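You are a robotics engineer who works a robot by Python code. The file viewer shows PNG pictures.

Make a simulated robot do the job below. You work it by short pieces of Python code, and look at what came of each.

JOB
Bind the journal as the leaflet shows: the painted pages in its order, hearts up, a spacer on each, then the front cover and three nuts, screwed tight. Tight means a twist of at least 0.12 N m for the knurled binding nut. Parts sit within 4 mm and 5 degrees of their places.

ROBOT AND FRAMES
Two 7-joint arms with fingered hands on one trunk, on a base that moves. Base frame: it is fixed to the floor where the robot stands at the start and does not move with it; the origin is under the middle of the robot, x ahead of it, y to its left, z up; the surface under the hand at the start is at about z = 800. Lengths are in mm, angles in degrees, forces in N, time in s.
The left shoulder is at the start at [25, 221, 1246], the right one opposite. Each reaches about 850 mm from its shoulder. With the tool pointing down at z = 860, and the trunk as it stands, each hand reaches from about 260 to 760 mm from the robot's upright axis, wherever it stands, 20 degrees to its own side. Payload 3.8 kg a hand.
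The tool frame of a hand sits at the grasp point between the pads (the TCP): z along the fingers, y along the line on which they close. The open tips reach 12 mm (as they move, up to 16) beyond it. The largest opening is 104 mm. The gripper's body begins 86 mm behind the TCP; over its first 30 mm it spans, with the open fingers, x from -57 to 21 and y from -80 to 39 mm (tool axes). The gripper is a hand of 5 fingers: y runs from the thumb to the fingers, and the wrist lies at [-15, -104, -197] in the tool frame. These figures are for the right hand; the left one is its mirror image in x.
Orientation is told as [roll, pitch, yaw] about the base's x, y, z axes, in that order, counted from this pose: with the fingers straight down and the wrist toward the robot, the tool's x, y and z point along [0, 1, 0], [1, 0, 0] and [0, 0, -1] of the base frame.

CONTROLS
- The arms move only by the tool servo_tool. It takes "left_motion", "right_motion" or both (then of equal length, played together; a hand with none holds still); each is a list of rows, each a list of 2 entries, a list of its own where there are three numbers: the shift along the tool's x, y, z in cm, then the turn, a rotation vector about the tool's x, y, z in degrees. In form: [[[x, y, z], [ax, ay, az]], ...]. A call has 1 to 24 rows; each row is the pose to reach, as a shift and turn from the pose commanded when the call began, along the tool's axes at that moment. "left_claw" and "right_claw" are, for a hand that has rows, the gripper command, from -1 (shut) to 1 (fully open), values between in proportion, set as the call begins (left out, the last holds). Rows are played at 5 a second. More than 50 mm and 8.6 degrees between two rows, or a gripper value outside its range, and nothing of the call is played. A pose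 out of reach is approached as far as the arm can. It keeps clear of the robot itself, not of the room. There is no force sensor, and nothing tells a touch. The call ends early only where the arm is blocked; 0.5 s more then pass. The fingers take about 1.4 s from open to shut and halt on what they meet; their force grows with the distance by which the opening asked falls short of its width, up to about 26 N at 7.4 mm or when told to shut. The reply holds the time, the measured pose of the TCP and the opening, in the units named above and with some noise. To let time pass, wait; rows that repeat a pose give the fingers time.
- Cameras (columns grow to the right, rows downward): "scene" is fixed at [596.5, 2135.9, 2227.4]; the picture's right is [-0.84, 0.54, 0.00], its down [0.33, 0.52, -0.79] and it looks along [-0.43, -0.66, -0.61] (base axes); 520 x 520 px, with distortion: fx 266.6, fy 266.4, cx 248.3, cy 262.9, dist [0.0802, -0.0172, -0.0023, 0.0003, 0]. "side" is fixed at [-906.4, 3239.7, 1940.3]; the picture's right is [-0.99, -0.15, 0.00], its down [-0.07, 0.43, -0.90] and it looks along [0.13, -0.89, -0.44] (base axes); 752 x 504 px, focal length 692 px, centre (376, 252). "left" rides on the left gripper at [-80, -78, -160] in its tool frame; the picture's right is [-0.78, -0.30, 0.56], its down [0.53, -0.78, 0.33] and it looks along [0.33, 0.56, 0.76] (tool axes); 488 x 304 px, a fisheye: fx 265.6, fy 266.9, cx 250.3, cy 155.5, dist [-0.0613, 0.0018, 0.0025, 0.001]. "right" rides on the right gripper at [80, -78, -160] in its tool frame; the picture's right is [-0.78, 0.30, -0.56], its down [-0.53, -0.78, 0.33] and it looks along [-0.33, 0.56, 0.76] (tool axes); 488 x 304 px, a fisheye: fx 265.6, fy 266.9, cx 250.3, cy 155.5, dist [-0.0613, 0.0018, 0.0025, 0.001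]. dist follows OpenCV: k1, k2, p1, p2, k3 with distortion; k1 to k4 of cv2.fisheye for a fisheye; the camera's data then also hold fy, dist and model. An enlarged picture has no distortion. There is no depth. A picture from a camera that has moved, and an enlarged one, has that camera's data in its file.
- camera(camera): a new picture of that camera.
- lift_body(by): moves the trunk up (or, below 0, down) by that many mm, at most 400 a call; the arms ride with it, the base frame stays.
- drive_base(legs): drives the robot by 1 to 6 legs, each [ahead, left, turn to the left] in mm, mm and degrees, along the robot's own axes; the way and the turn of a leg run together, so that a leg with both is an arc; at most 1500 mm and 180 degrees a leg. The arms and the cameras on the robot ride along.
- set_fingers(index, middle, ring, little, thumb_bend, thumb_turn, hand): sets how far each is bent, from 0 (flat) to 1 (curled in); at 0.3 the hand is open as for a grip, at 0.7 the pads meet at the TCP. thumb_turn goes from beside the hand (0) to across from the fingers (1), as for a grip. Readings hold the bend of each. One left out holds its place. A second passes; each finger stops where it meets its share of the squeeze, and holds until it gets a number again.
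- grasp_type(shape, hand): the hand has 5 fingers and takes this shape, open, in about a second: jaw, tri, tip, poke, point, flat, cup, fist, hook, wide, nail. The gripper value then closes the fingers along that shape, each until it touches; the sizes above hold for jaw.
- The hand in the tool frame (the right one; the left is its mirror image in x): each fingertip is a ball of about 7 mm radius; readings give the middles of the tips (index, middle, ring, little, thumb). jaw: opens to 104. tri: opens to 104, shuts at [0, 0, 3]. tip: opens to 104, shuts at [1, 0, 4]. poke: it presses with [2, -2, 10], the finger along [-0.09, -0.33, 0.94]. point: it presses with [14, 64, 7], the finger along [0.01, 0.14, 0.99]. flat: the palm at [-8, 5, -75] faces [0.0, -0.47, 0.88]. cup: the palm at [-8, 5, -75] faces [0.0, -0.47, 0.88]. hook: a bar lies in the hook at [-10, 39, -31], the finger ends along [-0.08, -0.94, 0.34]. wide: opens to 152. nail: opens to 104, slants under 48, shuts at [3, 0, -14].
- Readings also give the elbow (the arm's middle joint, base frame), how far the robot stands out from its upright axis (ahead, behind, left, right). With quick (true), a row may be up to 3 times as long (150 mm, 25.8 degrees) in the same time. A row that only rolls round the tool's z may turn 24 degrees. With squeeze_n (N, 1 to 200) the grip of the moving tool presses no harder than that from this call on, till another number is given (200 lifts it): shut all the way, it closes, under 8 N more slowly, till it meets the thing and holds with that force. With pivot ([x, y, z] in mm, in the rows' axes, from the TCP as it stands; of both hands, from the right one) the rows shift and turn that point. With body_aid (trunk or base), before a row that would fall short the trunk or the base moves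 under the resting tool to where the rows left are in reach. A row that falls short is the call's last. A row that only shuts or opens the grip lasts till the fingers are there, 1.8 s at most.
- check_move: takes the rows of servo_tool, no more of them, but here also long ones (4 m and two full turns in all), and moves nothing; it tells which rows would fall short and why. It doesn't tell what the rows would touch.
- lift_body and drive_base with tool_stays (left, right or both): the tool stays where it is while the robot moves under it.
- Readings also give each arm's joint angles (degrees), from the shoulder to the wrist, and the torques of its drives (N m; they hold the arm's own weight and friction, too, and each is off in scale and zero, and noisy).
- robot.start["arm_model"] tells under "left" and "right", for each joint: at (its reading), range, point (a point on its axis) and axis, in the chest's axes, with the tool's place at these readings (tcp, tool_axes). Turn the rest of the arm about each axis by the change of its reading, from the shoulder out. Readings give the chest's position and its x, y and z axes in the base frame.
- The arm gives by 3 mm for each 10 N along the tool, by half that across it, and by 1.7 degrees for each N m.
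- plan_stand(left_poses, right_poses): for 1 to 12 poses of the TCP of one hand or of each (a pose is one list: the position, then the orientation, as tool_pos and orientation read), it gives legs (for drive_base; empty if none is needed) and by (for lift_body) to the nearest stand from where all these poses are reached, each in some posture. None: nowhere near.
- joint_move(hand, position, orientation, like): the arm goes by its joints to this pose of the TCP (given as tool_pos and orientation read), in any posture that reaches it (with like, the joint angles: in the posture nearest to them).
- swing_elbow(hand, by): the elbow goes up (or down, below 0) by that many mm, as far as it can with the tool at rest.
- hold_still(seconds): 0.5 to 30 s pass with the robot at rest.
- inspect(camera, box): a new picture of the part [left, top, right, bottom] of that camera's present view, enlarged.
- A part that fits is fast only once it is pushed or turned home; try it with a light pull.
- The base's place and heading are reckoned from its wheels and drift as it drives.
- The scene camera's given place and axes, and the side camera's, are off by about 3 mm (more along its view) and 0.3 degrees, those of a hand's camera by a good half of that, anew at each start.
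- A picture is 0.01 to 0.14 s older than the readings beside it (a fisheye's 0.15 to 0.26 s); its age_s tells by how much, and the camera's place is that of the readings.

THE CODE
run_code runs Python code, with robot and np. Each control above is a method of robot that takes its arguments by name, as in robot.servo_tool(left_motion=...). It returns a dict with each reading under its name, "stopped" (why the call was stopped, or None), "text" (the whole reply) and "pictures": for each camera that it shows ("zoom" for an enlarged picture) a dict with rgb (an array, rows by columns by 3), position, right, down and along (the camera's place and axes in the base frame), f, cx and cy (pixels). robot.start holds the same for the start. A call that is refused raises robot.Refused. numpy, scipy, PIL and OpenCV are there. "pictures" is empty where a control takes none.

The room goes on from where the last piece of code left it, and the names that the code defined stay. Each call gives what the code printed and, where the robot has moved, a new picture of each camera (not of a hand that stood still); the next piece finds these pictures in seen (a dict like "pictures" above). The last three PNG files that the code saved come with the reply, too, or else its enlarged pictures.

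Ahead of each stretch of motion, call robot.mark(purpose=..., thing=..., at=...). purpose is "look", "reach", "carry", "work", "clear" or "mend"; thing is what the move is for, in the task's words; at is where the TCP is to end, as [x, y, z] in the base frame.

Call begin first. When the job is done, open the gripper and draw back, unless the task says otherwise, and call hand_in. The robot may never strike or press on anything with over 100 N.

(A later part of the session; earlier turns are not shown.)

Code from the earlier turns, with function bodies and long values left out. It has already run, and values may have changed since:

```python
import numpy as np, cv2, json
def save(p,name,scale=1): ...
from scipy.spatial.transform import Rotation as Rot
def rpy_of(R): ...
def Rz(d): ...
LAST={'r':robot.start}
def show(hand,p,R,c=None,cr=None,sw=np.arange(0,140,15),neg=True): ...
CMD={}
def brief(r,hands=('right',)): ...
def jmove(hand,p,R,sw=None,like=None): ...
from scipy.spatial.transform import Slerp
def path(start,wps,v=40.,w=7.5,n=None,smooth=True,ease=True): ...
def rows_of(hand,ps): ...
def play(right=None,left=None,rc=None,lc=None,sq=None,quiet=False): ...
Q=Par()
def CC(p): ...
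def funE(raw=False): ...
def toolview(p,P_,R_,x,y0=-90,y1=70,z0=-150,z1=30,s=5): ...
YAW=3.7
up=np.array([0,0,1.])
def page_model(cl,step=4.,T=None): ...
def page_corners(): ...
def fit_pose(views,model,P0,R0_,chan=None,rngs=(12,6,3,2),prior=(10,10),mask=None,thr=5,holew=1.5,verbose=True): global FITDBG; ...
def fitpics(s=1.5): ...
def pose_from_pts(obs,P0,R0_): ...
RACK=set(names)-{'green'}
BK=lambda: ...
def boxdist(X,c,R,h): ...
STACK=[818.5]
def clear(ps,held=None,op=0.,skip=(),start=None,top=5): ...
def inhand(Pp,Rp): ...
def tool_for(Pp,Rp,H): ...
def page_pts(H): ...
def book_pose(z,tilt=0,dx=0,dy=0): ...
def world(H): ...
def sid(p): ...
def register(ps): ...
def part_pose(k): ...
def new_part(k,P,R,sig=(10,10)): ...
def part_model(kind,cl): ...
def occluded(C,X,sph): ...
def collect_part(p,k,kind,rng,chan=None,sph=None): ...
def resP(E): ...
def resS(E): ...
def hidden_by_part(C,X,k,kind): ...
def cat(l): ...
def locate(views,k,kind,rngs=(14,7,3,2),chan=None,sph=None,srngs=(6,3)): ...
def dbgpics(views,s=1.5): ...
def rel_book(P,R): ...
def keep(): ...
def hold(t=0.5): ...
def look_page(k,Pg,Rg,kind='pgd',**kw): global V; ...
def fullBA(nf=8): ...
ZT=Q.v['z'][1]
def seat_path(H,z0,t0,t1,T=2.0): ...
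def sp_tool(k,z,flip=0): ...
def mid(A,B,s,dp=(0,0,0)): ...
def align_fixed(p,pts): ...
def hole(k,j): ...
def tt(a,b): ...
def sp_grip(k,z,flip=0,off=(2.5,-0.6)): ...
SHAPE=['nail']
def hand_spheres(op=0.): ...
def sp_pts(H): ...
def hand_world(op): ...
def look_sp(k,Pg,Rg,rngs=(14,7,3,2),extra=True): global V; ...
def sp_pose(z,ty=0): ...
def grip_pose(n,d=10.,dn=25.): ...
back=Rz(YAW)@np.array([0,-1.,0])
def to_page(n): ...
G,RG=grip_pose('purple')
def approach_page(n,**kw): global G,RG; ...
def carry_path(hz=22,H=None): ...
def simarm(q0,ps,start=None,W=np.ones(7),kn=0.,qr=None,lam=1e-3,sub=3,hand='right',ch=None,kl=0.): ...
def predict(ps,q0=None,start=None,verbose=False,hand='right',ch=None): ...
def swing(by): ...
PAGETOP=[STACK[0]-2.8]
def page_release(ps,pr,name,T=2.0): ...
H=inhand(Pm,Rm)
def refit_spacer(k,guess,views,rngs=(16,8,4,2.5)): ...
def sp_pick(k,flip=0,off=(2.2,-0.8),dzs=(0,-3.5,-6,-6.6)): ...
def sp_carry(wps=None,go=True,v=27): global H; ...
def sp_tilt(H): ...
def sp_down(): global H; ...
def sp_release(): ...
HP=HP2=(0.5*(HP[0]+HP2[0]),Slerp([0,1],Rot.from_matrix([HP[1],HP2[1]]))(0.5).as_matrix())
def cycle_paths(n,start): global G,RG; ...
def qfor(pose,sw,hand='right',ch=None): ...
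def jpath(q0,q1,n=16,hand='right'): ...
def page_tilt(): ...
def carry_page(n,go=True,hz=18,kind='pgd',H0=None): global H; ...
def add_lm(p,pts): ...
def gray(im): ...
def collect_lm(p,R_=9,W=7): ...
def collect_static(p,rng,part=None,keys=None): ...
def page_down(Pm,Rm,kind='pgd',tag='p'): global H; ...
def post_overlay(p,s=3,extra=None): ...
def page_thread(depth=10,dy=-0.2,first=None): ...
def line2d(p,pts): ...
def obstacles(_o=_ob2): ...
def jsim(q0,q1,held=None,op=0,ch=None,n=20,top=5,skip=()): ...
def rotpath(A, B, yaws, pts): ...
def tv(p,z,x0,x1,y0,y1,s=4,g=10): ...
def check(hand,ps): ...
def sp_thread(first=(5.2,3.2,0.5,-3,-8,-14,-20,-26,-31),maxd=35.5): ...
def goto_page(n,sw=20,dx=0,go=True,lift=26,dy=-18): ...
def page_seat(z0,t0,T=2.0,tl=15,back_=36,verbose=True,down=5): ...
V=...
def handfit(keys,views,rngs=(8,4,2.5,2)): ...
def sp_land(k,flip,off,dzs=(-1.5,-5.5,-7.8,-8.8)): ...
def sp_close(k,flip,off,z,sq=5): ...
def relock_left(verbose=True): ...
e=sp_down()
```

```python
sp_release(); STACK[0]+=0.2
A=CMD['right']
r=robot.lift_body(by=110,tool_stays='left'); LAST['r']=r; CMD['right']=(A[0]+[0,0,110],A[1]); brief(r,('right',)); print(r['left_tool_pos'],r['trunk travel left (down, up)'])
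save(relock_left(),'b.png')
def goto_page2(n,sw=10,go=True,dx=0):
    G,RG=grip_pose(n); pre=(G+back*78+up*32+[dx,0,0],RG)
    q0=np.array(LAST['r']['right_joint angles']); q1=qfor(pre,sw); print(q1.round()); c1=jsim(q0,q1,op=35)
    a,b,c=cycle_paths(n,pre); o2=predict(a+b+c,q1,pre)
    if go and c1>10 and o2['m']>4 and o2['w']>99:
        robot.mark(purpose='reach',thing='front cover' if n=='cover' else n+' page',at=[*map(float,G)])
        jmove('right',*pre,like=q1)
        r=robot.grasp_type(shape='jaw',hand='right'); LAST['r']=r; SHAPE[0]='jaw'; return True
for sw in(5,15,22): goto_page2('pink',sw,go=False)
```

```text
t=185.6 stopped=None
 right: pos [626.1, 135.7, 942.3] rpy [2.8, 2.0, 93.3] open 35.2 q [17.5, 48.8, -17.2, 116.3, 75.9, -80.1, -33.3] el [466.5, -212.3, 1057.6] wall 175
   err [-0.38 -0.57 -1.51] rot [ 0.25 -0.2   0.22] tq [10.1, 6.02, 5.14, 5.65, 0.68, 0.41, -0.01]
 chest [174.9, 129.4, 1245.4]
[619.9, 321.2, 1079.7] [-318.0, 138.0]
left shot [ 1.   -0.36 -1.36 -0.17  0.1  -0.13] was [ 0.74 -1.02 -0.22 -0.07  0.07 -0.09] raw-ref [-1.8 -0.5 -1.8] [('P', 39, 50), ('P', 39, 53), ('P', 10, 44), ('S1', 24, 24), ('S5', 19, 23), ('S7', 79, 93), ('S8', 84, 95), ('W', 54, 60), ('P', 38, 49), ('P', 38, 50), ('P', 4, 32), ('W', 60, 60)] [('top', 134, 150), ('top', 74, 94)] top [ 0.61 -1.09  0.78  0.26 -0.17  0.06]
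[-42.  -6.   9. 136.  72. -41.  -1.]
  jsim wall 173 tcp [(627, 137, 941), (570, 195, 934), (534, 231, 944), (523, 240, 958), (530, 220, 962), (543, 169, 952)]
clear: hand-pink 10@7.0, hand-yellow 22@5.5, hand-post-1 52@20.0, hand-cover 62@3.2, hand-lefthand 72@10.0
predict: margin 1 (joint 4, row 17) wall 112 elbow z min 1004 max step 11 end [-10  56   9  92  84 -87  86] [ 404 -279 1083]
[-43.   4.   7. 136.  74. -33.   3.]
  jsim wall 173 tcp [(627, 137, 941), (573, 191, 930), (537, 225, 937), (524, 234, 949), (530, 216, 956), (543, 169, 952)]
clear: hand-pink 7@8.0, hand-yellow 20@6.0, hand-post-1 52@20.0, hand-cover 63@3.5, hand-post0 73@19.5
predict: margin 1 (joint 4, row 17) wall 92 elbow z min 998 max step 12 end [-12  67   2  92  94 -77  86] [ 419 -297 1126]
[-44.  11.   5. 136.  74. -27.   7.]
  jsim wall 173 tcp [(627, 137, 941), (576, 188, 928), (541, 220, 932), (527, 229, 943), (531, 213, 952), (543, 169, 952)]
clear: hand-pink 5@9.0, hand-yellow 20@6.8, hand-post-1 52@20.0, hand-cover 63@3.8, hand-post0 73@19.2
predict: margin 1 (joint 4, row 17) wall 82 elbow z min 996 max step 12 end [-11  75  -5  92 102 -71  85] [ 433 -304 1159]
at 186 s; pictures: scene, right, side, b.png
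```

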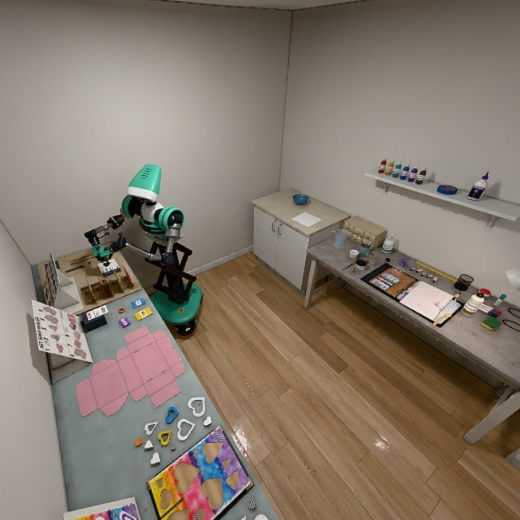

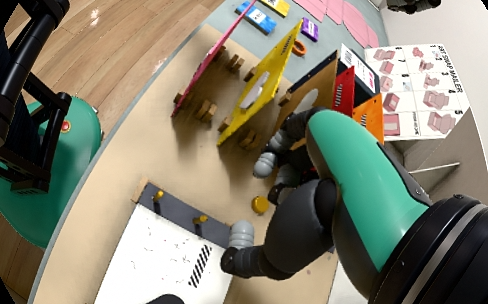

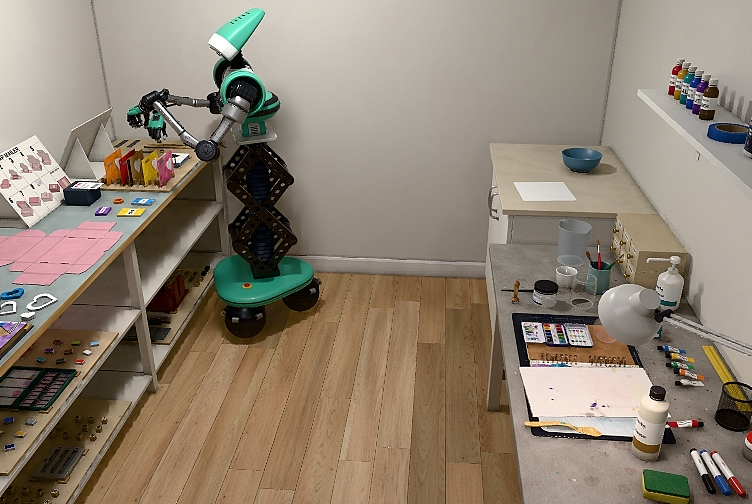

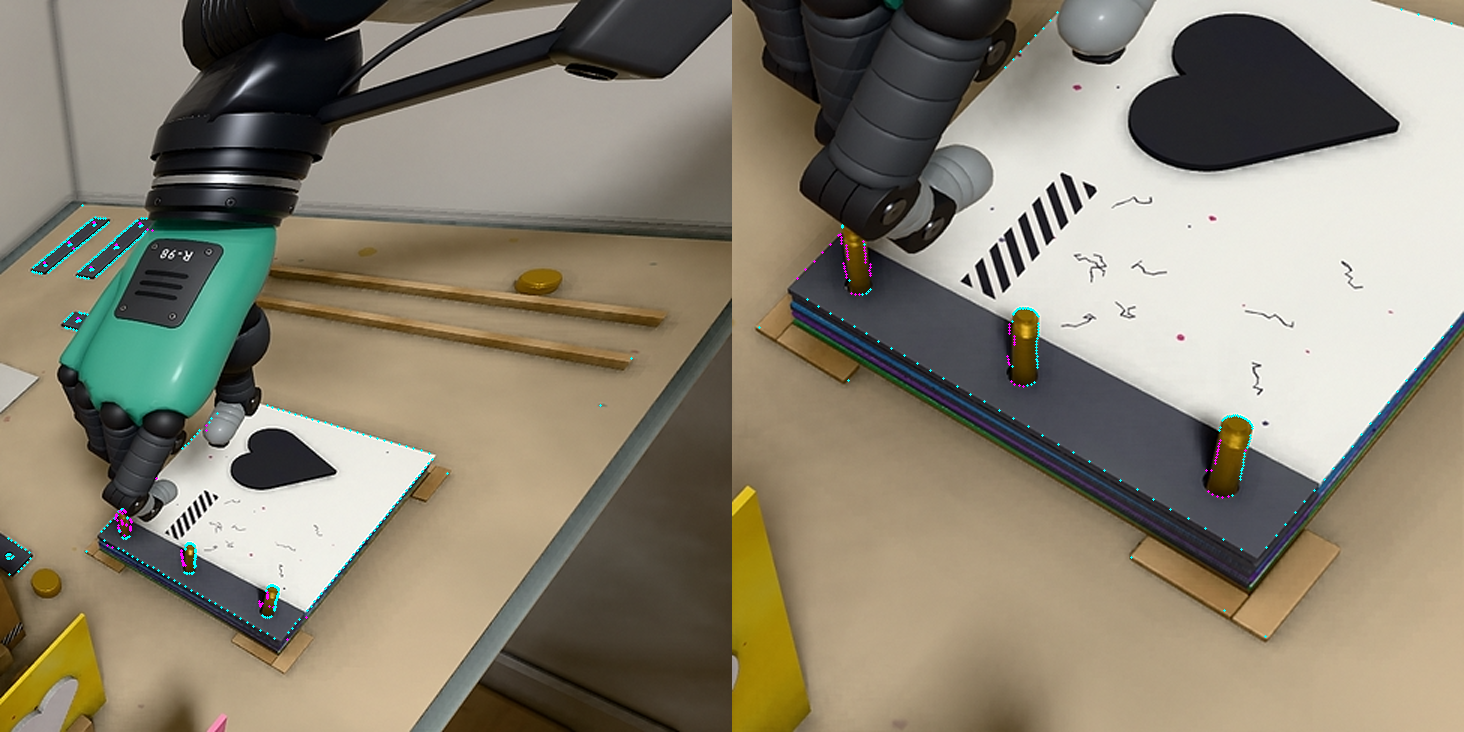

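```python
SIDE=[0.]
def carry_path(hz=22,H=None):
    H=H or HP; sx=Rz(YAW)@np.array([1.,0,0])*SIDE[0]
    hov=tool_for(*book_pose(ZT+hz,2),H); out=(G+back*198+up*76+sx*1.6,RG)
    wps=[(G+up*22+back*2,RG),(G+back*28+up*56+sx*.15,RG),(G+back*105+up*73+sx*.8,RG),out,(hov[0]*0.6+out[0]*0.4+[0,0,22],Slerp([0,1],Rot.from_matrix([RG,hov[1]]))(0.6).as_matrix()),hov]
    a=path(CMD['right'],wps,v=30,w=7.5); return [(G+up*6,RG)]+a
def goto_page2(n,sw=10,go=True,d=(0,0,0)):
    G,RG=grip_pose(n); pre=(G+back*78+up*32+np.array(d),RG)
    q0=np.array(LAST['r']['right_joint angles']); q1=qfor(pre,sw); print(q1.round()); c1=jsim(q0,q1,op=35)
    a,b,c=cycle_paths(n,pre); o2=predict(a+b+c,q1,pre)
    sh=SHAPE[0]; SHAPE[0]='jaw'; clear(a[:3],op=80,start=pre); R0_=set(RACK); RACK.discard(n); clear(b[4:],page_pts(HP),start=b[3],top=6); RACK.update(R0_); SHAPE[0]=sh
    if go and c1>10 and o2['m']>4 and o2['w']>99:
        robot.mark(purpose='reach',thing='front cover' if n=='cover' else n+' page',at=[*map(float,G)])
        jmove('right',*pre,like=q1)
        r=robot.grasp_type(shape='jaw',hand='right'); LAST['r']=r; SHAPE[0]='jaw'; return True
for side in(30,40):
  SIDE[0]=side
  for d in((15,-10,20),(25,-25,15)):
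    for sw in(5,15): print('--',side,d,sw); goto_page2('pink',sw,go=False,d=d)
```

```text
-- 30 (15, -10, 20) 5
[-38.  -8.  13. 138.  70. -47.   4.]
  jsim wall 173 tcp [(627, 137, 941), (575, 195, 942), (543, 228, 957), (535, 235, 974), (545, 211, 981), (558, 159, 972)]
clear: hand-pink 24@6.2, hand-yellow 25@3.0, hand-cover 63@3.2, hand-lefthand 63@10.0, hand-post-1 74@20.0
predict: margin 3 (joint 4, row 17) wall 138 elbow z min 990 max step 11 end [ -7  47  15  92  75 -96  85] [ 395 -253 1047]
clear: hand-yellow 44@3.0, hand-post0 52@3.0, hand-pink 53@3.0, hand-post-1 57@3.0, hand-post1 78@3.0
clear: part-post-1 21@18.0, part-post0 21@18.0, part-post1 21@18.0, hand-stack 29@18.0, part-yellow 29@5.0, part-blocks 33@0.2
-- 30 (15, -10, 20) 15
[-40.   1.  11. 138.  71. -39.   8.]
  jsim wall 173 tcp [(627, 137, 941), (577, 190, 937), (545, 222, 949), (536, 229, 965), (544, 208, 974), (558, 159, 972)]
clear: hand-pink 20@7.0, hand-yellow 25@3.5, hand-cover 64@3.8, hand-post-1 71@4.0, hand-lefthand 74@10.0
predict: margin 3 (joint 4, row 17) wall 112 elbow z min 999 max step 11 end [-10  56   9  92  84 -87  86] [ 404 -278 1082]
clear: hand-yellow 44@3.0, hand-post0 52@3.0, hand-pink 53@3.0, hand-post-1 57@3.0, hand-post1 78@3.0
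clear: part-post-1 21@18.0, part-post0 21@18.0, part-post1 21@18.0, hand-stack 29@18.0, part-yellow 29@5.0, part-blocks 33@0.2
-- 30 (25, -25, 15) 5
[-35. -11.  18. 136.  72. -52.   1.]
  jsim wall 173 tcp [(627, 137, 941), (580, 194, 947), (553, 225, 964), (549, 227, 980), (559, 200, 982), (568, 144, 967)]
clear: hand-yellow 26@3.0, hand-pink 34@6.0, hand-lefthand 62@10.0, hand-cover 64@3.5, hand-post-1 76@19.8
predict: margin 2 (joint 2, row 14) wall 153 elbow z min 981 max step 10 end [  -5   42   18   92   70 -100   83] [ 392 -238 1032]
clear: hand-post0 48@3.0, hand-yellow 50@3.0, hand-post-1 55@3.0, hand-pink 58@3.0, hand-post1 72@3.0
clear: part-post-1 21@18.0, part-post0 21@18.0, part-post1 21@18.0, hand-stack 29@18.0, part-yellow 29@5.0, part-blocks 33@0.2
-- 30 (25, -25, 15) 15
[-38.  -2.  15. 136.  75. -44.   5.]
  jsim wall 173 tcp [(627, 137, 941), (580, 190, 942), (552, 219, 955), (546, 223, 970), (556, 197, 975), (568, 144, 967)]
clear: hand-yellow 25@3.5, hand-pink 29@7.0, hand-cover 64@4.0, hand-lefthand 73@10.0, hand-post-1 75@19.2
predict: margin 3 (joint 4, row 17) wall 125 elbow z min 997 max step 11 end [ -8  51  12  92  79 -92  85] [ 398 -266 1063]
clear: hand-post0 48@3.0, hand-yellow 50@3.0, hand-post-1 55@3.0, hand-pink 58@3.0, hand-post1 72@3.0
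clear: part-post-1 21@18.0, part-post0 21@18.0, part-post1 21@18.0, hand-stack 29@18.0, part-yellow 29@5.0, part-blocks 33@0.2
-- 40 (15, -10, 20) 5
[-38.  -8.  13. 138.  70. -47.   4.]
  jsim wall 173 tcp [(627, 137, 941), (575, 195, 942), (543, 228, 957), (535, 235, 974), (545, 211, 981), (558, 159, 972)]
clear: hand-pink 24@6.2, hand-yellow 25@3.0, hand-cover 63@3.2, hand-lefthand 63@10.0, hand-post-1 74@20.0
predict: margin 4 (joint 4, row 17) wall 143 elbow z min 982 max step 10 end [ -6  45  16  92  73 -97  84] [ 393 -248 1042]
clear: hand-yellow 44@3.0, hand-post0 52@3.0, hand-pink 53@3.0, hand-post-1 57@3.0, hand-post1 78@3.0
clear: part-yellow 15@5.2, part-post-1 21@19.0, part-post0 21@19.0, part-post1 21@19.0, hand-stack 29@19.0, part-blocks 32@0.2
-- 40 (15, -10, 20) 15
[-40.   1.  11. 138.  71. -39.   8.]
  jsim wall 173 tcp [(627, 137, 941), (577, 190, 937), (545, 222, 949), (536, 229, 965), (544, 208, 974), (558, 159, 972)]
clear: hand-pink 20@7.0, hand-yellow 25@3.5, hand-cover 64@3.8, hand-post-1 71@4.0, hand-lefthand 74@10.0
predict: margin 4 (joint 4, row 17) wall 117 elbow z min 997 max step 10 end [ -9  54  11  92  82 -89  86] [ 401 -274 1075]
clear: hand-yellow 44@3.0, hand-post0 52@3.0, hand-pink 53@3.0, hand-post-1 57@3.0, hand-post1 78@3.0
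clear: part-yellow 15@5.2, part-post-1 21@19.0, part-post0 21@19.0, part-post1 21@19.0, hand-stack 29@19.0, part-blocks 32@0.2
-- 40 (25, -25, 15) 5
[-35. -11.  18. 136.  72. -52.   1.]
  jsim wall 173 tcp [(627, 137, 941), (580, 194, 947), (553, 225, 964), (549, 227, 980), (559, 200, 982), (568, 144, 967)]
clear: hand-yellow 26@3.0, hand-pink 34@6.0, hand-lefthand 62@10.0, hand-cover 64@3.5, hand-post-1 76@19.8
predict: margin 2 (joint 2, row 14) wall 158 elbow z min 975 max step 9 end [  -4   41   19   92   68 -101   83] [ 391 -233 1027]
clear: hand-post0 48@3.0, hand-yellow 50@3.0, hand-post-1 55@3.0, hand-pink 58@3.0, hand-post1 72@3.0
clear: part-yellow 15@5.2, part-post-1 21@19.0, part-post0 21@19.0, part-post1 21@19.0, hand-stack 29@19.0, part-blocks 32@0.2
-- 40 (25, -25, 15) 15
[-38.  -2.  15. 136.  75. -44.   5.]
  jsim wall 173 tcp [(627, 137, 941), (580, 190, 942), (552, 219, 955), (546, 223, 970), (556, 197, 975), (568, 144, 967)]
clear: hand-yellow 25@3.5, hand-pink 29@7.0, hand-cover 64@4.0, hand-lefthand 73@10.0, hand-post-1 75@19.2
predict: margin 4 (joint 4, row 17) wall 130 elbow z min 989 max step 10 end [ -8  49  14  92  77 -93  85] [ 397 -261 1057]
clear: hand-post0 48@3.0, hand-yellow 50@3.0, hand-post-1 55@3.0, hand-pink 58@3.0, hand-post1 72@3.0
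clear: part-yellow 15@5.2, part-post-1 21@19.0, part-post0 21@19.0, part-post1 21@19.0, hand-stack 29@19.0, part-blocks 32@0.2
at 186 s; pictures: none, as the robot has not moved
```

```python
TURN=[0.]
def carry_path(hz=22,H=None):
    H=H or HP; sx=Rz(YAW)@np.array([1.,0,0])*SIDE[0]; t=TURN[0]
    hov=tool_for(*book_pose(ZT+hz,2),H); out=(G+back*198+up*74+sx*1.6,Rz(t)@RG)
    wps=[(G+up*22+back*2,RG),(G+back*28+up*54+sx*.2,Rz(t*.25)@RG),(G+back*105+up*70+sx*.9,Rz(t*.9)@RG),out,(hov[0]*0.6+out[0]*0.4+[0,0,22],Slerp([0,1],Rot.from_matrix([out[1],hov[1]]))(0.6).as_matrix()),hov]
    a=path(CMD['right'],wps,v=30,w=7.5); return [(G+up*6,RG)]+a
for side,t in((35,8),(42,10),(48,12)):
    SIDE[0]=side; TURN[0]=t; print('--',side,t); goto_page2('pink',12,go=False,d=(22,-15,14))
```

```text
-- 35 8
[-38.  -2.  13. 136.  72. -43.   5.]
  jsim wall 173 tcp [(627, 137, 941), (579, 191, 940), (550, 223, 953), (543, 228, 968), (552, 206, 973), (565, 154, 966)]
clear: hand-yellow 24@3.5, hand-pink 26@7.0, hand-cover 63@4.0, hand-post-1 70@19.8, hand-lefthand 71@10.0
predict: margin 6 (joint 4, row 16) wall 123 elbow z min 985 max step 10 end [ -8  52  12  92  80 -91  86] [ 399 -268 1066]
clear: hand-yellow 45@3.0, hand-post0 48@3.0, hand-pink 54@3.0, hand-post-1 56@3.0, hand-post1 73@3.0
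clear: part-post-1 19@2.2, part-post0 21@18.0, part-post1 21@18.0, hand-stack 29@18.0, part-blocks 31@0.2, hand-board 36@18.0
-- 42 10
[-38.  -2.  13. 136.  72. -43.   5.]
  jsim wall 173 tcp [(627, 137, 941), (579, 191, 940), (550, 223, 953), (543, 228, 968), (552, 206, 973), (565, 154, 966)]
clear: hand-yellow 24@3.5, hand-pink 26@7.0, hand-cover 63@4.0, hand-post-1 70@19.8, hand-lefthand 71@10.0
predict: margin 7 (joint 4, row 15) wall 125 elbow z min 980 max step 9 end [ -8  51  12  92  79 -92  85] [ 398 -266 1063]
clear: hand-yellow 45@3.0, hand-post0 48@3.0, hand-pink 54@3.0, hand-post-1 56@3.0, hand-post1 73@3.0
clear: part-post-1 19@2.5, part-post0 21@19.0, part-post1 21@19.0, hand-stack 29@19.0, part-blocks 30@0.2, hand-board 36@19.0
-- 48 12
[-38.  -2.  13. 136.  72. -43.   5.]
  jsim wall 173 tcp [(627, 137, 941), (579, 191, 940), (550, 223, 953), (543, 228, 968), (552, 206, 973), (565, 154, 966)]
clear: hand-yellow 24@3.5, hand-pink 26@7.0, hand-cover 63@4.0, hand-post-1 70@19.8, hand-lefthand 71@10.0
predict: margin 7 (joint 4, row 15) wall 127 elbow z min 976 max step 8 end [ -8  51  13  92  78 -92  85] [ 398 -264 1061]
clear: hand-yellow 45@3.0, hand-post0 48@3.0, hand-pink 54@3.0, hand-post-1 56@3.0, hand-post1 73@3.0
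clear: part-post-1 19@2.5, part-post0 21@19.0, part-post1 21@19.0, hand-stack 29@19.0, part-blocks 30@0.2, part-yellow 36@5.5
at 186 s; pictures: none, as the robot has not moved
```

```python
SIDE[0]=42; TURN[0]=10
if goto_page2('pink',11,d=(22,-15,14)): approach_page('pink')
```

```text
[-38.  -3.  13. 136.  72. -44.   5.]
  jsim wall 173 tcp [(627, 137, 941), (579, 192, 941), (550, 224, 954), (543, 229, 969), (552, 206, 974), (565, 154, 966)]
clear: hand-yellow 24@3.5, hand-pink 26@7.0, hand-cover 63@3.8, hand-lefthand 70@10.0, hand-post-1 70@19.8
predict: margin 7 (joint 4, row 15) wall 128 elbow z min 979 max step 9 end [ -8  50  13  92  78 -93  85] [ 397 -263 1060]
clear: hand-yellow 45@3.0, hand-post0 48@3.0, hand-pink 54@3.0, hand-post-1 56@3.0, hand-post1 73@3.0
clear: part-post-1 19@2.5, part-post0 21@19.0, part-post1 21@19.0, hand-stack 29@19.0, part-blocks 30@0.2, hand-board 36@19.0
t=188.0 stopped=None
 right: pos [565.6, 154.8, 963.2] rpy [70.0, -6.1, 3.8] open 35.2 q [-41.7, 17.4, 8.2, 136.0, 75.6, -25.4, 13.3] el [183.6, -208.2, 1024.9] wall 195
   err [ 0.15  0.58 -2.5 ] rot [ 0.01 -0.1   0.1 ] tq [-0.28, 1.44, 0.94, 8.95, 0.45, 0.63, -0.08]
 chest [174.8, 129.3, 1245.6]
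check 11 every row is in reach
t=191.8 stopped=None
 right: pos [538.9, 246.3, 919.4] rpy [70.1, -6.1, 3.8] open 11.1 q [-33.5, 11.6, -11.1, 126.9, 51.6, -16.9, 22.3] el [193.6, -164.2, 997.1] wall 239
   err [ 0.48 -0.75 -0.3 ] rot [ 0.11 -0.09  0.11] tq [0.71, -0.93, -0.86, 9.01, 0.41, 0.61, -0.1]
 chest [174.7, 129.4, 1245.7]
[[5.8, 12.4, 3.8], [-11.0, 11.8, 4.2], [-26.6, 13.4, 0.3], [-42.8, 15.1, -11.8], [-0.6, -13.3, 3.6]]
at 192 s; pictures: scene, right, side, a.png
```

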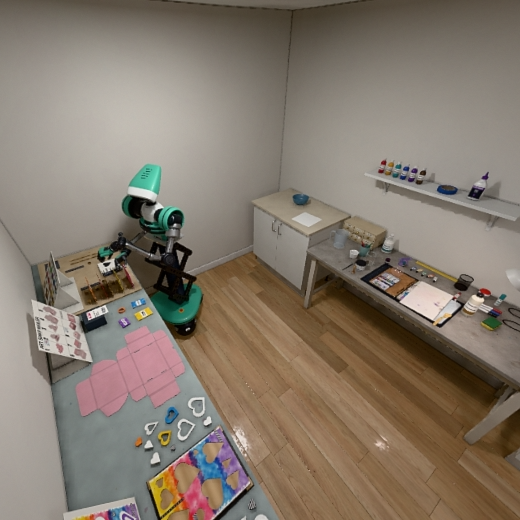

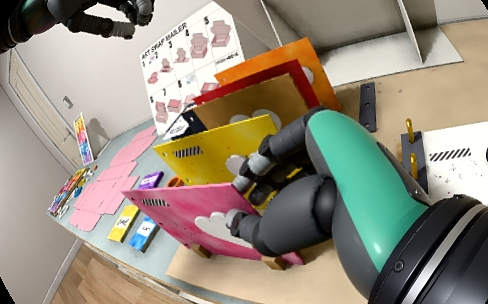

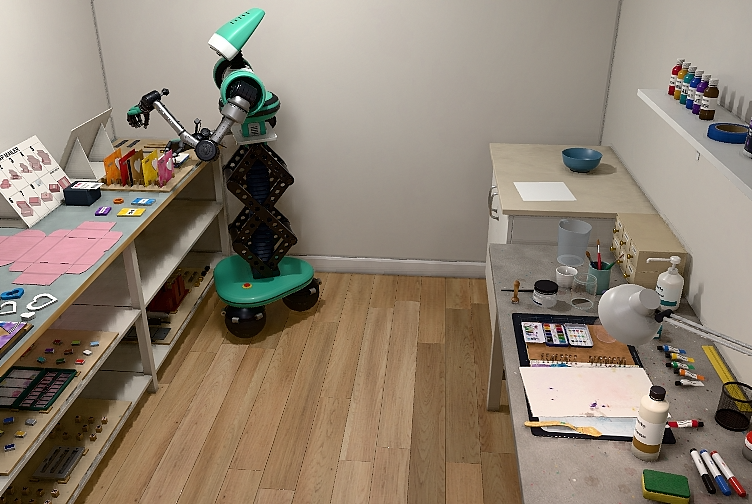

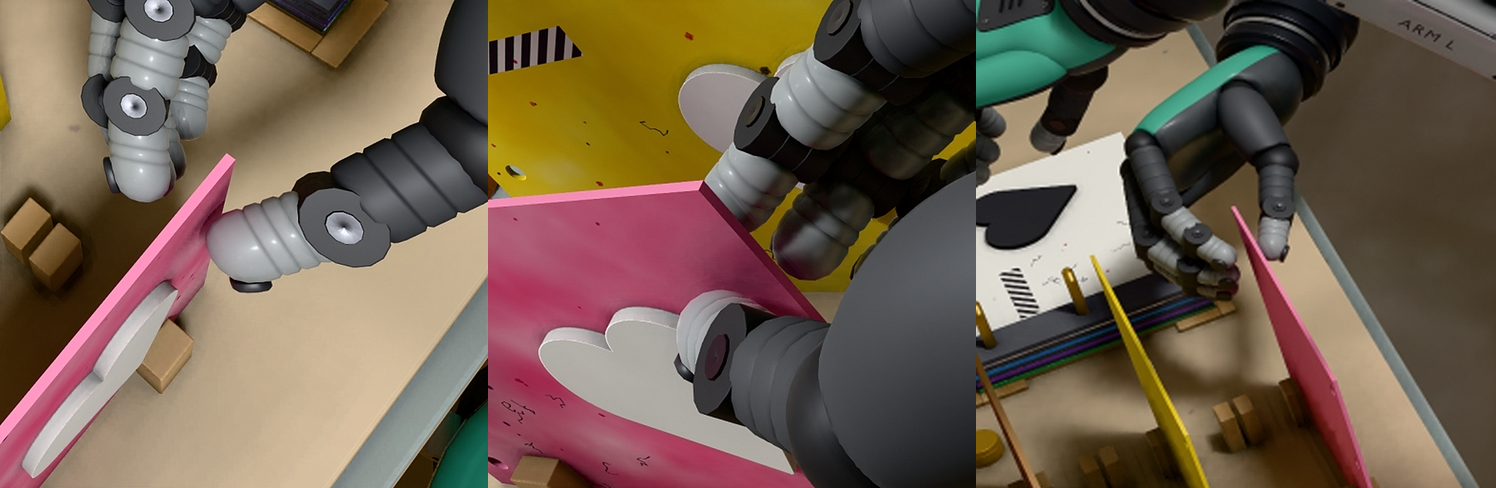

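```python
pr=carry_path(18,HP); o=predict(pr,verbose=True)
for i in(5,8,10,12): print(i+1,pr[i][0]); show('right',*pr[i],sw=np.array([0,15,30,45]))
print(robot.check_move(right_motion=rows_of('right',pr))['text'][:600])
```

```text
1 [-34  10 -11 128  50 -18  23] [ 189 -160  996] 243
    2 [-35   9 -10 130  49 -21  24] [ 184 -155  997] 248
    3 [-35  10  -7 135  49 -26  26] [ 185 -161  998] 242
    4 [-35  15  -2 137  56 -27  27] [ 202 -186 1003] 216
    5 [-35  23   3 137  67 -27  25] [ 225 -219 1015] 182
    6 [-37  30   9 135  82 -27  18] [ 243 -246 1031] 154
    7 [-38  31  15 133  94 -31  10] [ 246 -254 1038] 145
    8 [-39  30  22 130 102 -37   5] [ 241 -255 1040] 145
    9 [-39  29  27 127 107 -42   1] [ 240 -256 1041] 145
    10 [-38  30  30 124 110 -45  -1] [ 243 -256 1041] 144
    11 [-39  34  31 123 109 -45   9] [ 255 -272 1054] 127
    12 [-41  39  32 122 109 -45  17] [ 268 -286 1068] 113
    13 [-42  43  32 121 108 -46  25] [ 281 -297 1081] 101
    14 [-42  47  32 119 109 -47  33] [ 295 -305 1093] 91
    15 [-42  51  32 117 109 -49  39] [ 310 -312 1104] 84
    16 [-42  55  31 114 110 -50  45] [ 326 -316 1114] 79
    17 [-41  58  29 111 112 -53  50] [ 343 -319 1124] 75
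    18 [-39  62  26 107 115 -55  54] [ 360 -320 1133] 73
    19 [-36  66  21 103 118 -57  57] [ 378 -319 1142] 73
    20 [-31  70  13  97 122 -60  60] [ 398 -316 1150] 75
    21 [-21  72   2  92 125 -63  62] [ 416 -309 1150] 81
    22 [-11  70  -6  86 124 -68  65] [ 425 -300 1139] 89
    23 [ -7  69 -10  83 123 -71  67] [ 429 -295 1131] 95
predict: margin 7 (joint 4, row 4) wall 73 elbow z min 996 max step 15 end [ -7  69 -10  83 123 -71  67] [ 429 -295 1131]
6 [575.74 160.98 988.11]
   0 [-26 -12  20 135  69 -65   5] m 9 el [181 -58 978] wall 346
   15 [-30   2  16 135  74 -52  10] m 9 el [ 190 -128  984] wall 275
   30 [-34  16  12 135  78 -40  15] m 9 el [ 212 -193 1003] wall 209
   45 [-37  30   9 135  81 -27  19] m 9 el [ 245 -248 1032] wall 151
9 [609.71  72.71 993.27]
   0 [-10 -13  43 127  76 -87   3] m 10 el [245 -33 957] wall 367
   15 [-19  -2  36 127  84 -75   5] m 17 el [228 -99 964] wall 302
   30 [-27  10  32 127  92 -62   6] m 17 el [ 223 -164  984] wall 237
   45 [-34  22  28 127 101 -49   4] m 17 el [ 230 -224 1017] wall 177
11 [624.59  44.42 992.57]
   0 [ -5  -9  48 124  74 -94  10] m 14 el [276 -41 952] wall 357
   15 [-15   1  41 124  82 -81  13] m 20 el [ 254 -105  959] wall 295
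   30 [-23  12  36 124  90 -69  14] m 20 el [ 243 -167  980] wall 232
   45 [-32  23  33 124  99 -56  13] m 20 el [ 244 -226 1014] wall 174
13 [634.84  31.08 984.52]
   0 [  -2   -5   48  121   68 -100   24] m 15 el [300 -52 950] wall 345
   15 [-11   5  42 121  77 -88  28] m 23 el [ 278 -114  958] wall 284
   30 [-20  15  37 121  85 -76  30] m 23 el [ 266 -175  979] wall 223
   45 [-29  26  34 121  94 -63  30] m 23 el [ 265 -232 1014] wall 167
every row is in reach
right fingertips at the last pose, as now bent (base frame): [[683.0, -13.0, 877.0], [667.0, -20.0, 875.0], [654.0, -29.0, 872.0], [644.0, -47.0, 869.0], [674.0, -16.0, 901.0]]
at 192 s; pictures: scene, side
```

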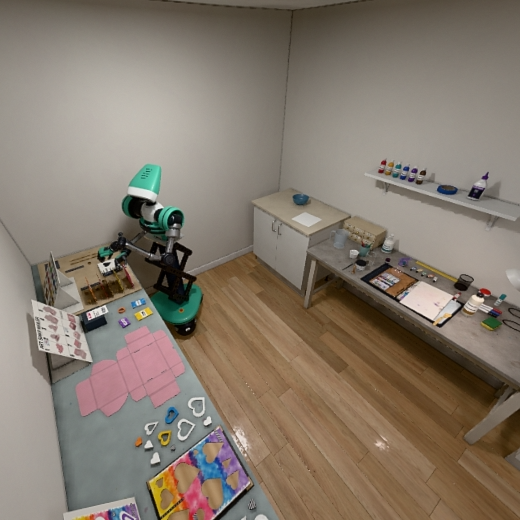

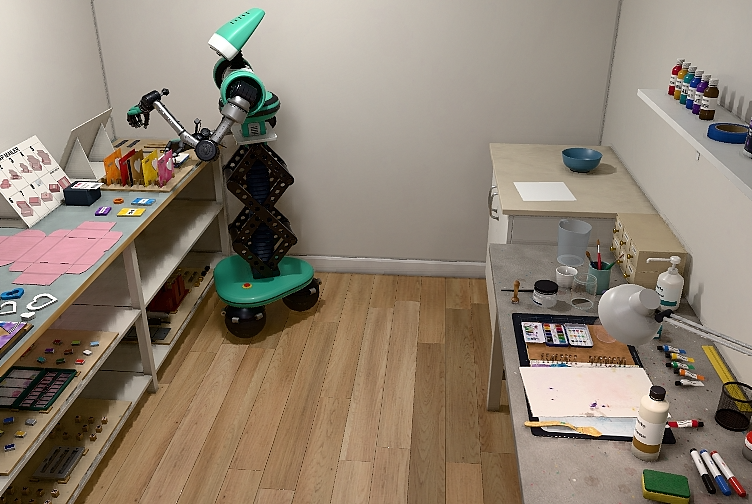

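```python
def carry_page2(n,split=10,drop=-65,hz=18,kind='pgd',H0=None):
    global H,REST
    H=H0 or HP; pr=carry_path(hz,H); RACK.discard(n)
    c1=clear(pr[4:],page_pts(H),start=pr[3],top=7); o=predict(pr[:split])
    if c1>5 and o['m']>4 and o['w']>105 and check('right',pr[:split]):
        robot.mark(purpose='carry',thing='front cover' if n=='cover' else n+' page',at=[678,-17,float(max(858,PAGETOP[0]+35))])
        r=play(right=[CMD['right']],rc=-1,sq=200,quiet=True); print(r['right_fingertips'])
        r=play(right=pr[:split]); REST=pr[split:]
        o=predict(REST)
        if o['w']<104: swing(drop); o=predict(REST)
        if o['w']>=100 and o['m']>5 and check('right',REST):
            r=play(right=REST); r=hold(); print(r['right_fingertips'])
            P,R=look_page('pA',*world(H),kind=kind,rngs=(22,12,6,3,2)); save(dbgpics(V),'a.png'); return P,R
res=carry_page2('pink')
if res: Pm,Rm=res
```

```text
clear: part-post-1 17@19.0, part-post0 17@19.0, part-post1 17@19.0, hand-stack 25@19.0, part-blocks 30@0.2, hand-board 32@19.0, hand-N2 38@19.0
predict: margin 7 (joint 4, row 4) wall 144 elbow z min 996 max step 15 end [-38  30  30 124 110 -45  -1] [ 243 -256 1041]
check 10 every row is in reach
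[[6.8, 4.6, 3.7], [-9.9, 3.7, 3.5], [-28.7, 2.4, 2.3], [-43.0, 2.2, -12.4], [1.2, -6.1, 1.7]]
t=195.6 stopped=None
 right: pos [618.7, 53.5, 992.4] rpy [69.8, -6.0, 13.7] open 0.1 q [-39.6, 31.8, 29.3, 124.4, 112.6, -42.9, -1.9] el [245.3, -264.2, 1051.4] wall 136
   err [ 0.47 -0.34 -1.3 ] rot [-0.19 -0.05 -0.02] tq [1.79, 4.61, 4.04, 6.54, 1.0, 0.23, -0.11]
 chest [173.3, 128.7, 1247.3]
predict: margin 20 (joint 4, row 1) wall 68 elbow z min 1066 max step 16 end [ -6  72 -14  84 126 -69  66] [ 434 -297 1144]
t=196.8 stopped=None
 right: pos [618.9, 53.2, 992.2] rpy [69.8, -6.0, 13.6] open 0.1 q [-27.3, 13.1, 33.8, 124.4, 95.7, -62.1, 4.3] el [233.7, -179.4, 989.3] wall 221
   err [ 0.67 -0.64 -1.5 ] rot [-0.19 -0.05 -0.12] tq [1.24, 4.77, 1.63, 7.81, 1.26, 0.47, -0.09]
 chest [173.3, 128.8, 1246.8]
predict: margin 21 (joint 4, row 1) wall 132 elbow z min 995 max step 9 end [ -6  47  12  83  97 -90  74] [ 395 -252 1048]
check 13 every row is in reach
t=199.8 stopped=None
 right: pos [676.0, -18.6, 888.7] rpy [60.7, 80.9, -7.4] open 0.1 q [-6.2, 47.0, 12.7, 83.7, 96.7, -89.7, 74.3] el [396.3, -253.4, 1046.6] wall 138
   err [-0.91  0.47  0.2 ] rot [-0.02  0.2  -0.22] tq [6.6, 11.52, 4.75, 5.88, 1.03, -0.14, -0.02]
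 chest [173.5, 128.8, 1246.8]
[[5.3, 5.6, 4.1], [-9.9, 3.8, 3.6], [-26.6, -1.7, 0.6], [-42.4, 1.2, -12.3], [0.6, -6.5, 1.0]]
inliers part [('l', 35, 46), ('l', 51, 71), ('r', 6, 13), ('r', 57, 83)] static [('l', 'W', 60), ('l', 'S5', 87), ('l', 'S7', 86), ('l', 'S8', 59), ('l', 'W', 108), ('r', 'P', 19), ('r', 'S1', 78), ('r', 'P', 19), ('r', 'S1', 20)]
  ('L', 35) [-0.86 -0.57  0.61  0.06 -0.03  0.06]
  ('R', 35) [-0.65  0.54  1.1   0.05  0.06  0.01]
holes - post tops [[-7.62, 2.91, 25.6], [-7.79, 3.29, 21.52], [-7.96, 3.67, 17.44]] rot [1.55 4.71 0.38]
at 200 s; pictures: scene, right, side, a.png
```

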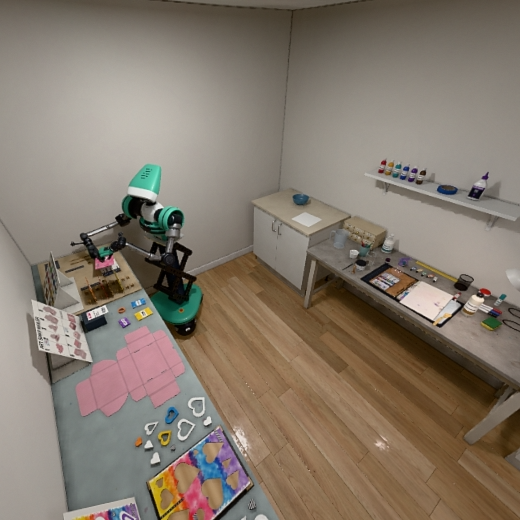

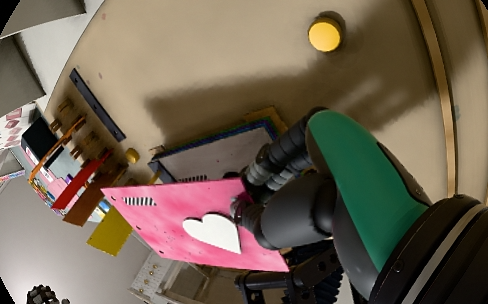

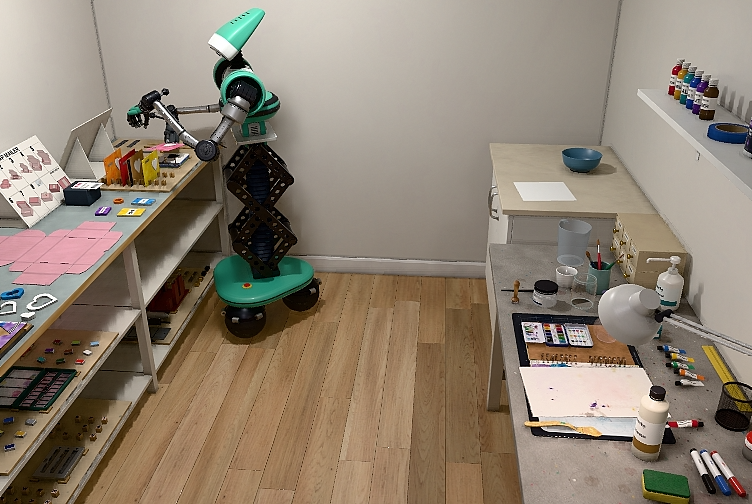

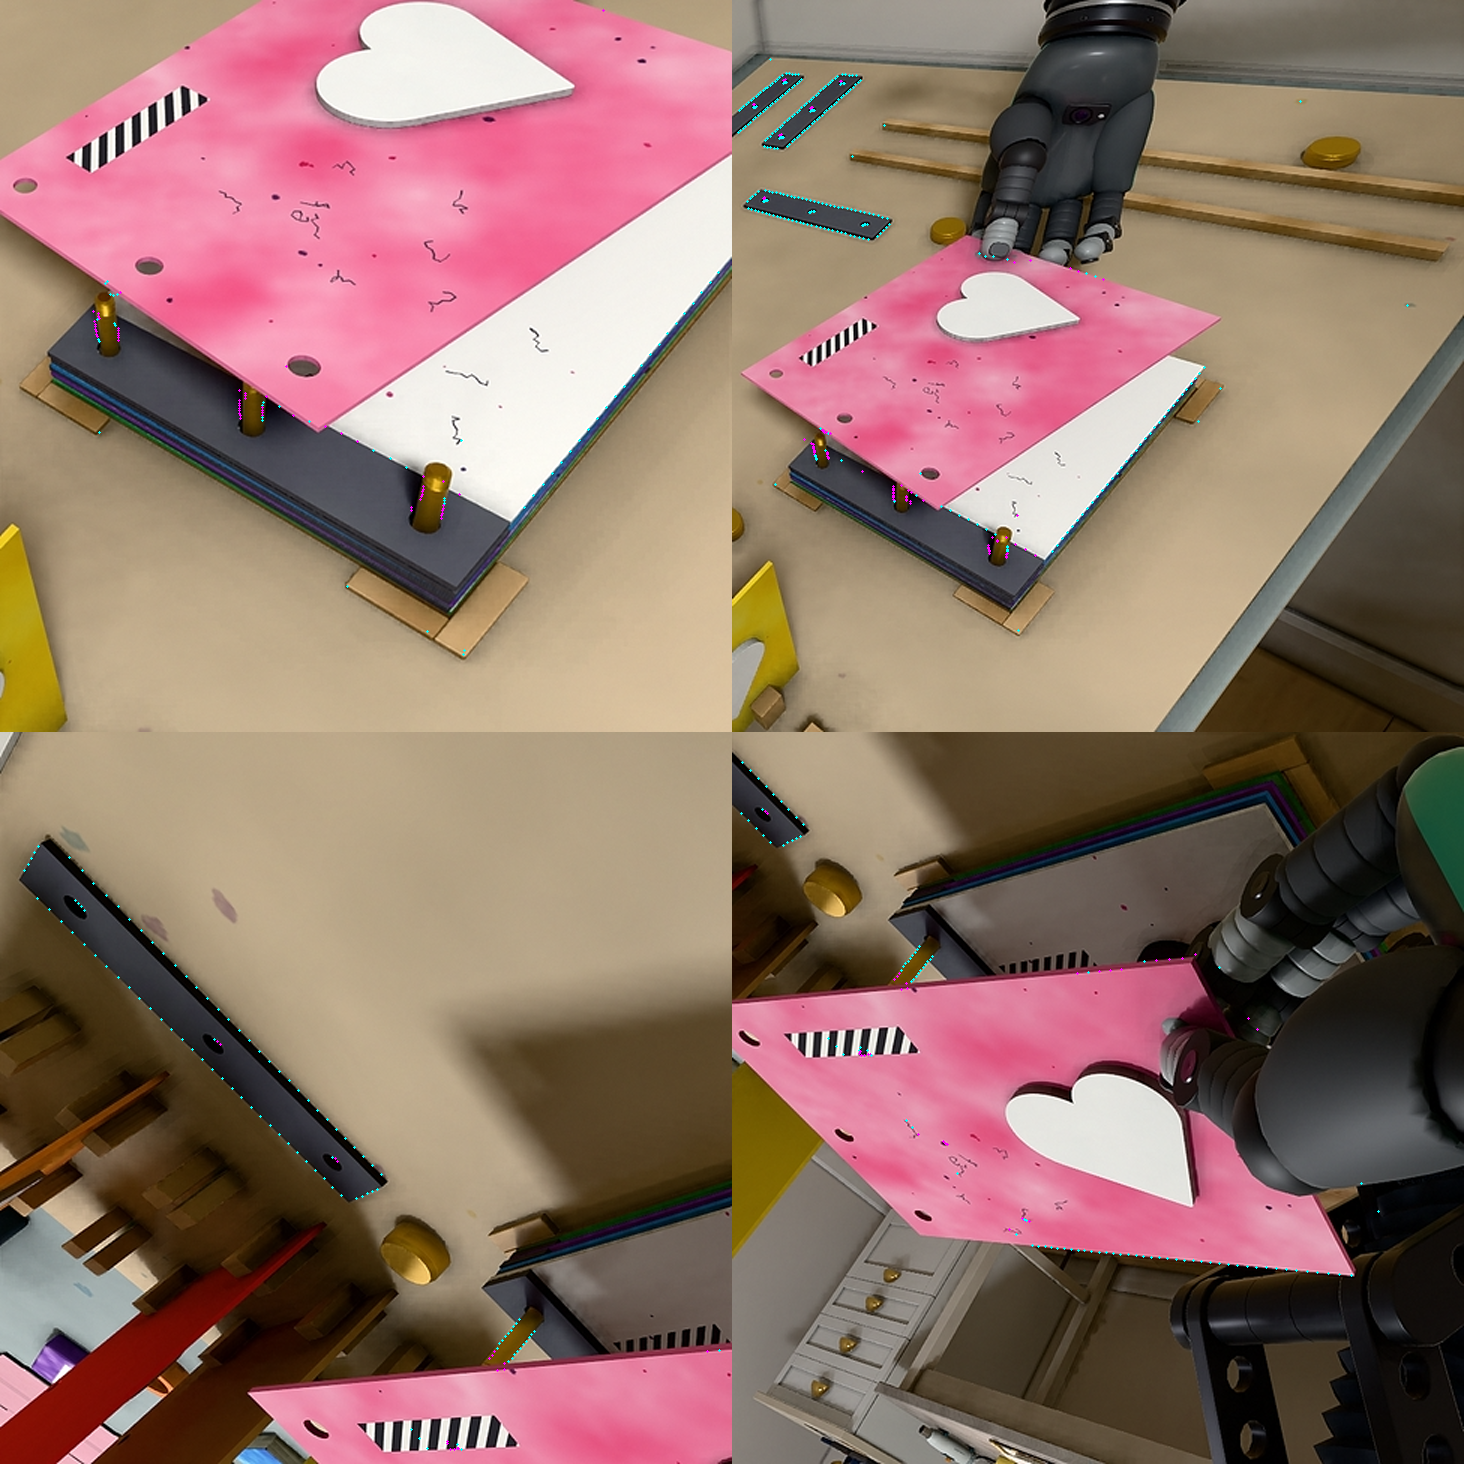

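```python
print(page_corners())
s=1/1.5
Lz=CC(V[1]); Rz_=CC(V[3])
def pf(c,u,v,ox,oy): return (c,(u-ox)*s,(v-oy)*s)
spc=Q.v['sp'][0]; pg=Q.v['pgd']; print(pg)
Cn=np.array(page_corners())
```

```text
[[ -64.7 -166.3    0. ]
 [ -64.7   12.9    0. ]
 [  64.7 -166.3    0. ]
 [  64.7   12.9    0. ]]
[129.2  179.5   13.03   1.65   3.67]
at 200 s; pictures: none, as the robot has not moved
```

```python
def o_(c,X,u,v,ox,oy): return (c,X,(u-ox)*s,(v-oy)*s)
obs=[o_(Lz,(spc,0,0),776,374,732,0),o_(Lz,(0,0,0),844,418,732,0),o_(Lz,(-spc,0,0),930,473,732,0),o_(Lz,(64.6,13,0),741,375,732,0),o_(Lz,(-64.6,13,0),939,508,732,0),o_(Lz,(-64.6,-166.4,0),1219,317,732,0),o_(Lz,(64.6,-166.4,0),968,236,732,0),
     o_(Rz_,(spc,0,0),749,1038,732,732),o_(Rz_,(0,0,0),844,1135,732,732),o_(Rz_,(-spc,0,0),923,1216,732,732),o_(Rz_,(-64.6,-166.4,0),1352,1275,732,732),o_(Rz_,(64.6,-166.4,0),1191,962,732,732)]
P0_,R0_=pose_from_pts(obs,*world(H)); rel_book(P0_,R0_)
Pm,Rm=look_page('pA',P0_,R0_,rngs=(8,5,3,2)); save(dbgpics(V),'a.png')
Hn=inhand(Pm,Rm); print(Hn[0],HP[0],Rot.from_matrix(HP[1].T@Hn[1]).as_rotvec(degrees=True))
tg=tool_for(*book_pose(ZT+2+3.5,page_tilt()),Hn); print(tg[0],rpy_of(tg[1]),page_tilt()); pr=path(CMD['right'],[tg],v=7,w=3,ease=False); predict(pr); clear(pr,page_pts(Hn))
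ft=np.array(LAST['r']['right_fingertips']); print('tips in page frame',(ft-Hn[0])@Hn[1])
```

```text
pts rms 0.5904171802183691
holes - post tops [[28.06, 14.91, 43.62], [27.33, 6.72, 41.42], [26.61, -1.46, 39.22]] rot [ 6.51  2.   -9.6 ]
inliers part [('l', 124, 134), ('l', 163, 192), ('r', 42, 52), ('r', 123, 153)] static [('l', 'P', 25), ('l', 'P', 19), ('l', 'W', 48), ('l', 'P', 26), ('l', 'P', 13), ('l', 'S5', 87), ('l', 'S7', 86), ('l', 'S8', 59), ('l', 'W', 108), ('r', 'P', 18), ('r', 'S1', 77), ('r', 'P', 18), ('r', 'S1', 20)]
  ('L', 36) [-0.25 -0.17  0.3   0.05 -0.03 -0.01]
  ('R', 36) [-0.28  0.47  1.2   0.04  0.12  0.03]
holes - post tops [[27.73, 14.72, 43.66], [27.0, 6.4, 41.91], [26.27, -1.92, 40.16]] rot [ 6.41  1.48 -9.72]
[ 43.39 -26.72 156.46] [ 12.66  -7.22 160.65] [ 8.4   1.65 -9.7 ]
[677.84 -22.07 879.22] [ 21.75  75.33 -35.61] 3.0
predict: margin 21 (joint 6, row 5) wall 138 elbow z min 1052 max step 2 end [  2  51   4  82  90 -94  72] [ 425 -250 1063]
clear: part-post-1 4@5.0, part-post0 4@5.0, part-post1 4@5.0, hand-stack 20@5.0, hand-board 32@0.2
tips in page frame [[  43.63 -154.13   -7.07]
 [  30.35 -161.76   -7.04]
 [  16.2  -171.89   -3.1 ]
 [   9.04 -191.07   -5.36]
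 [  38.62 -157.78    4.75]]
at 200 s; pictures: a.png
```

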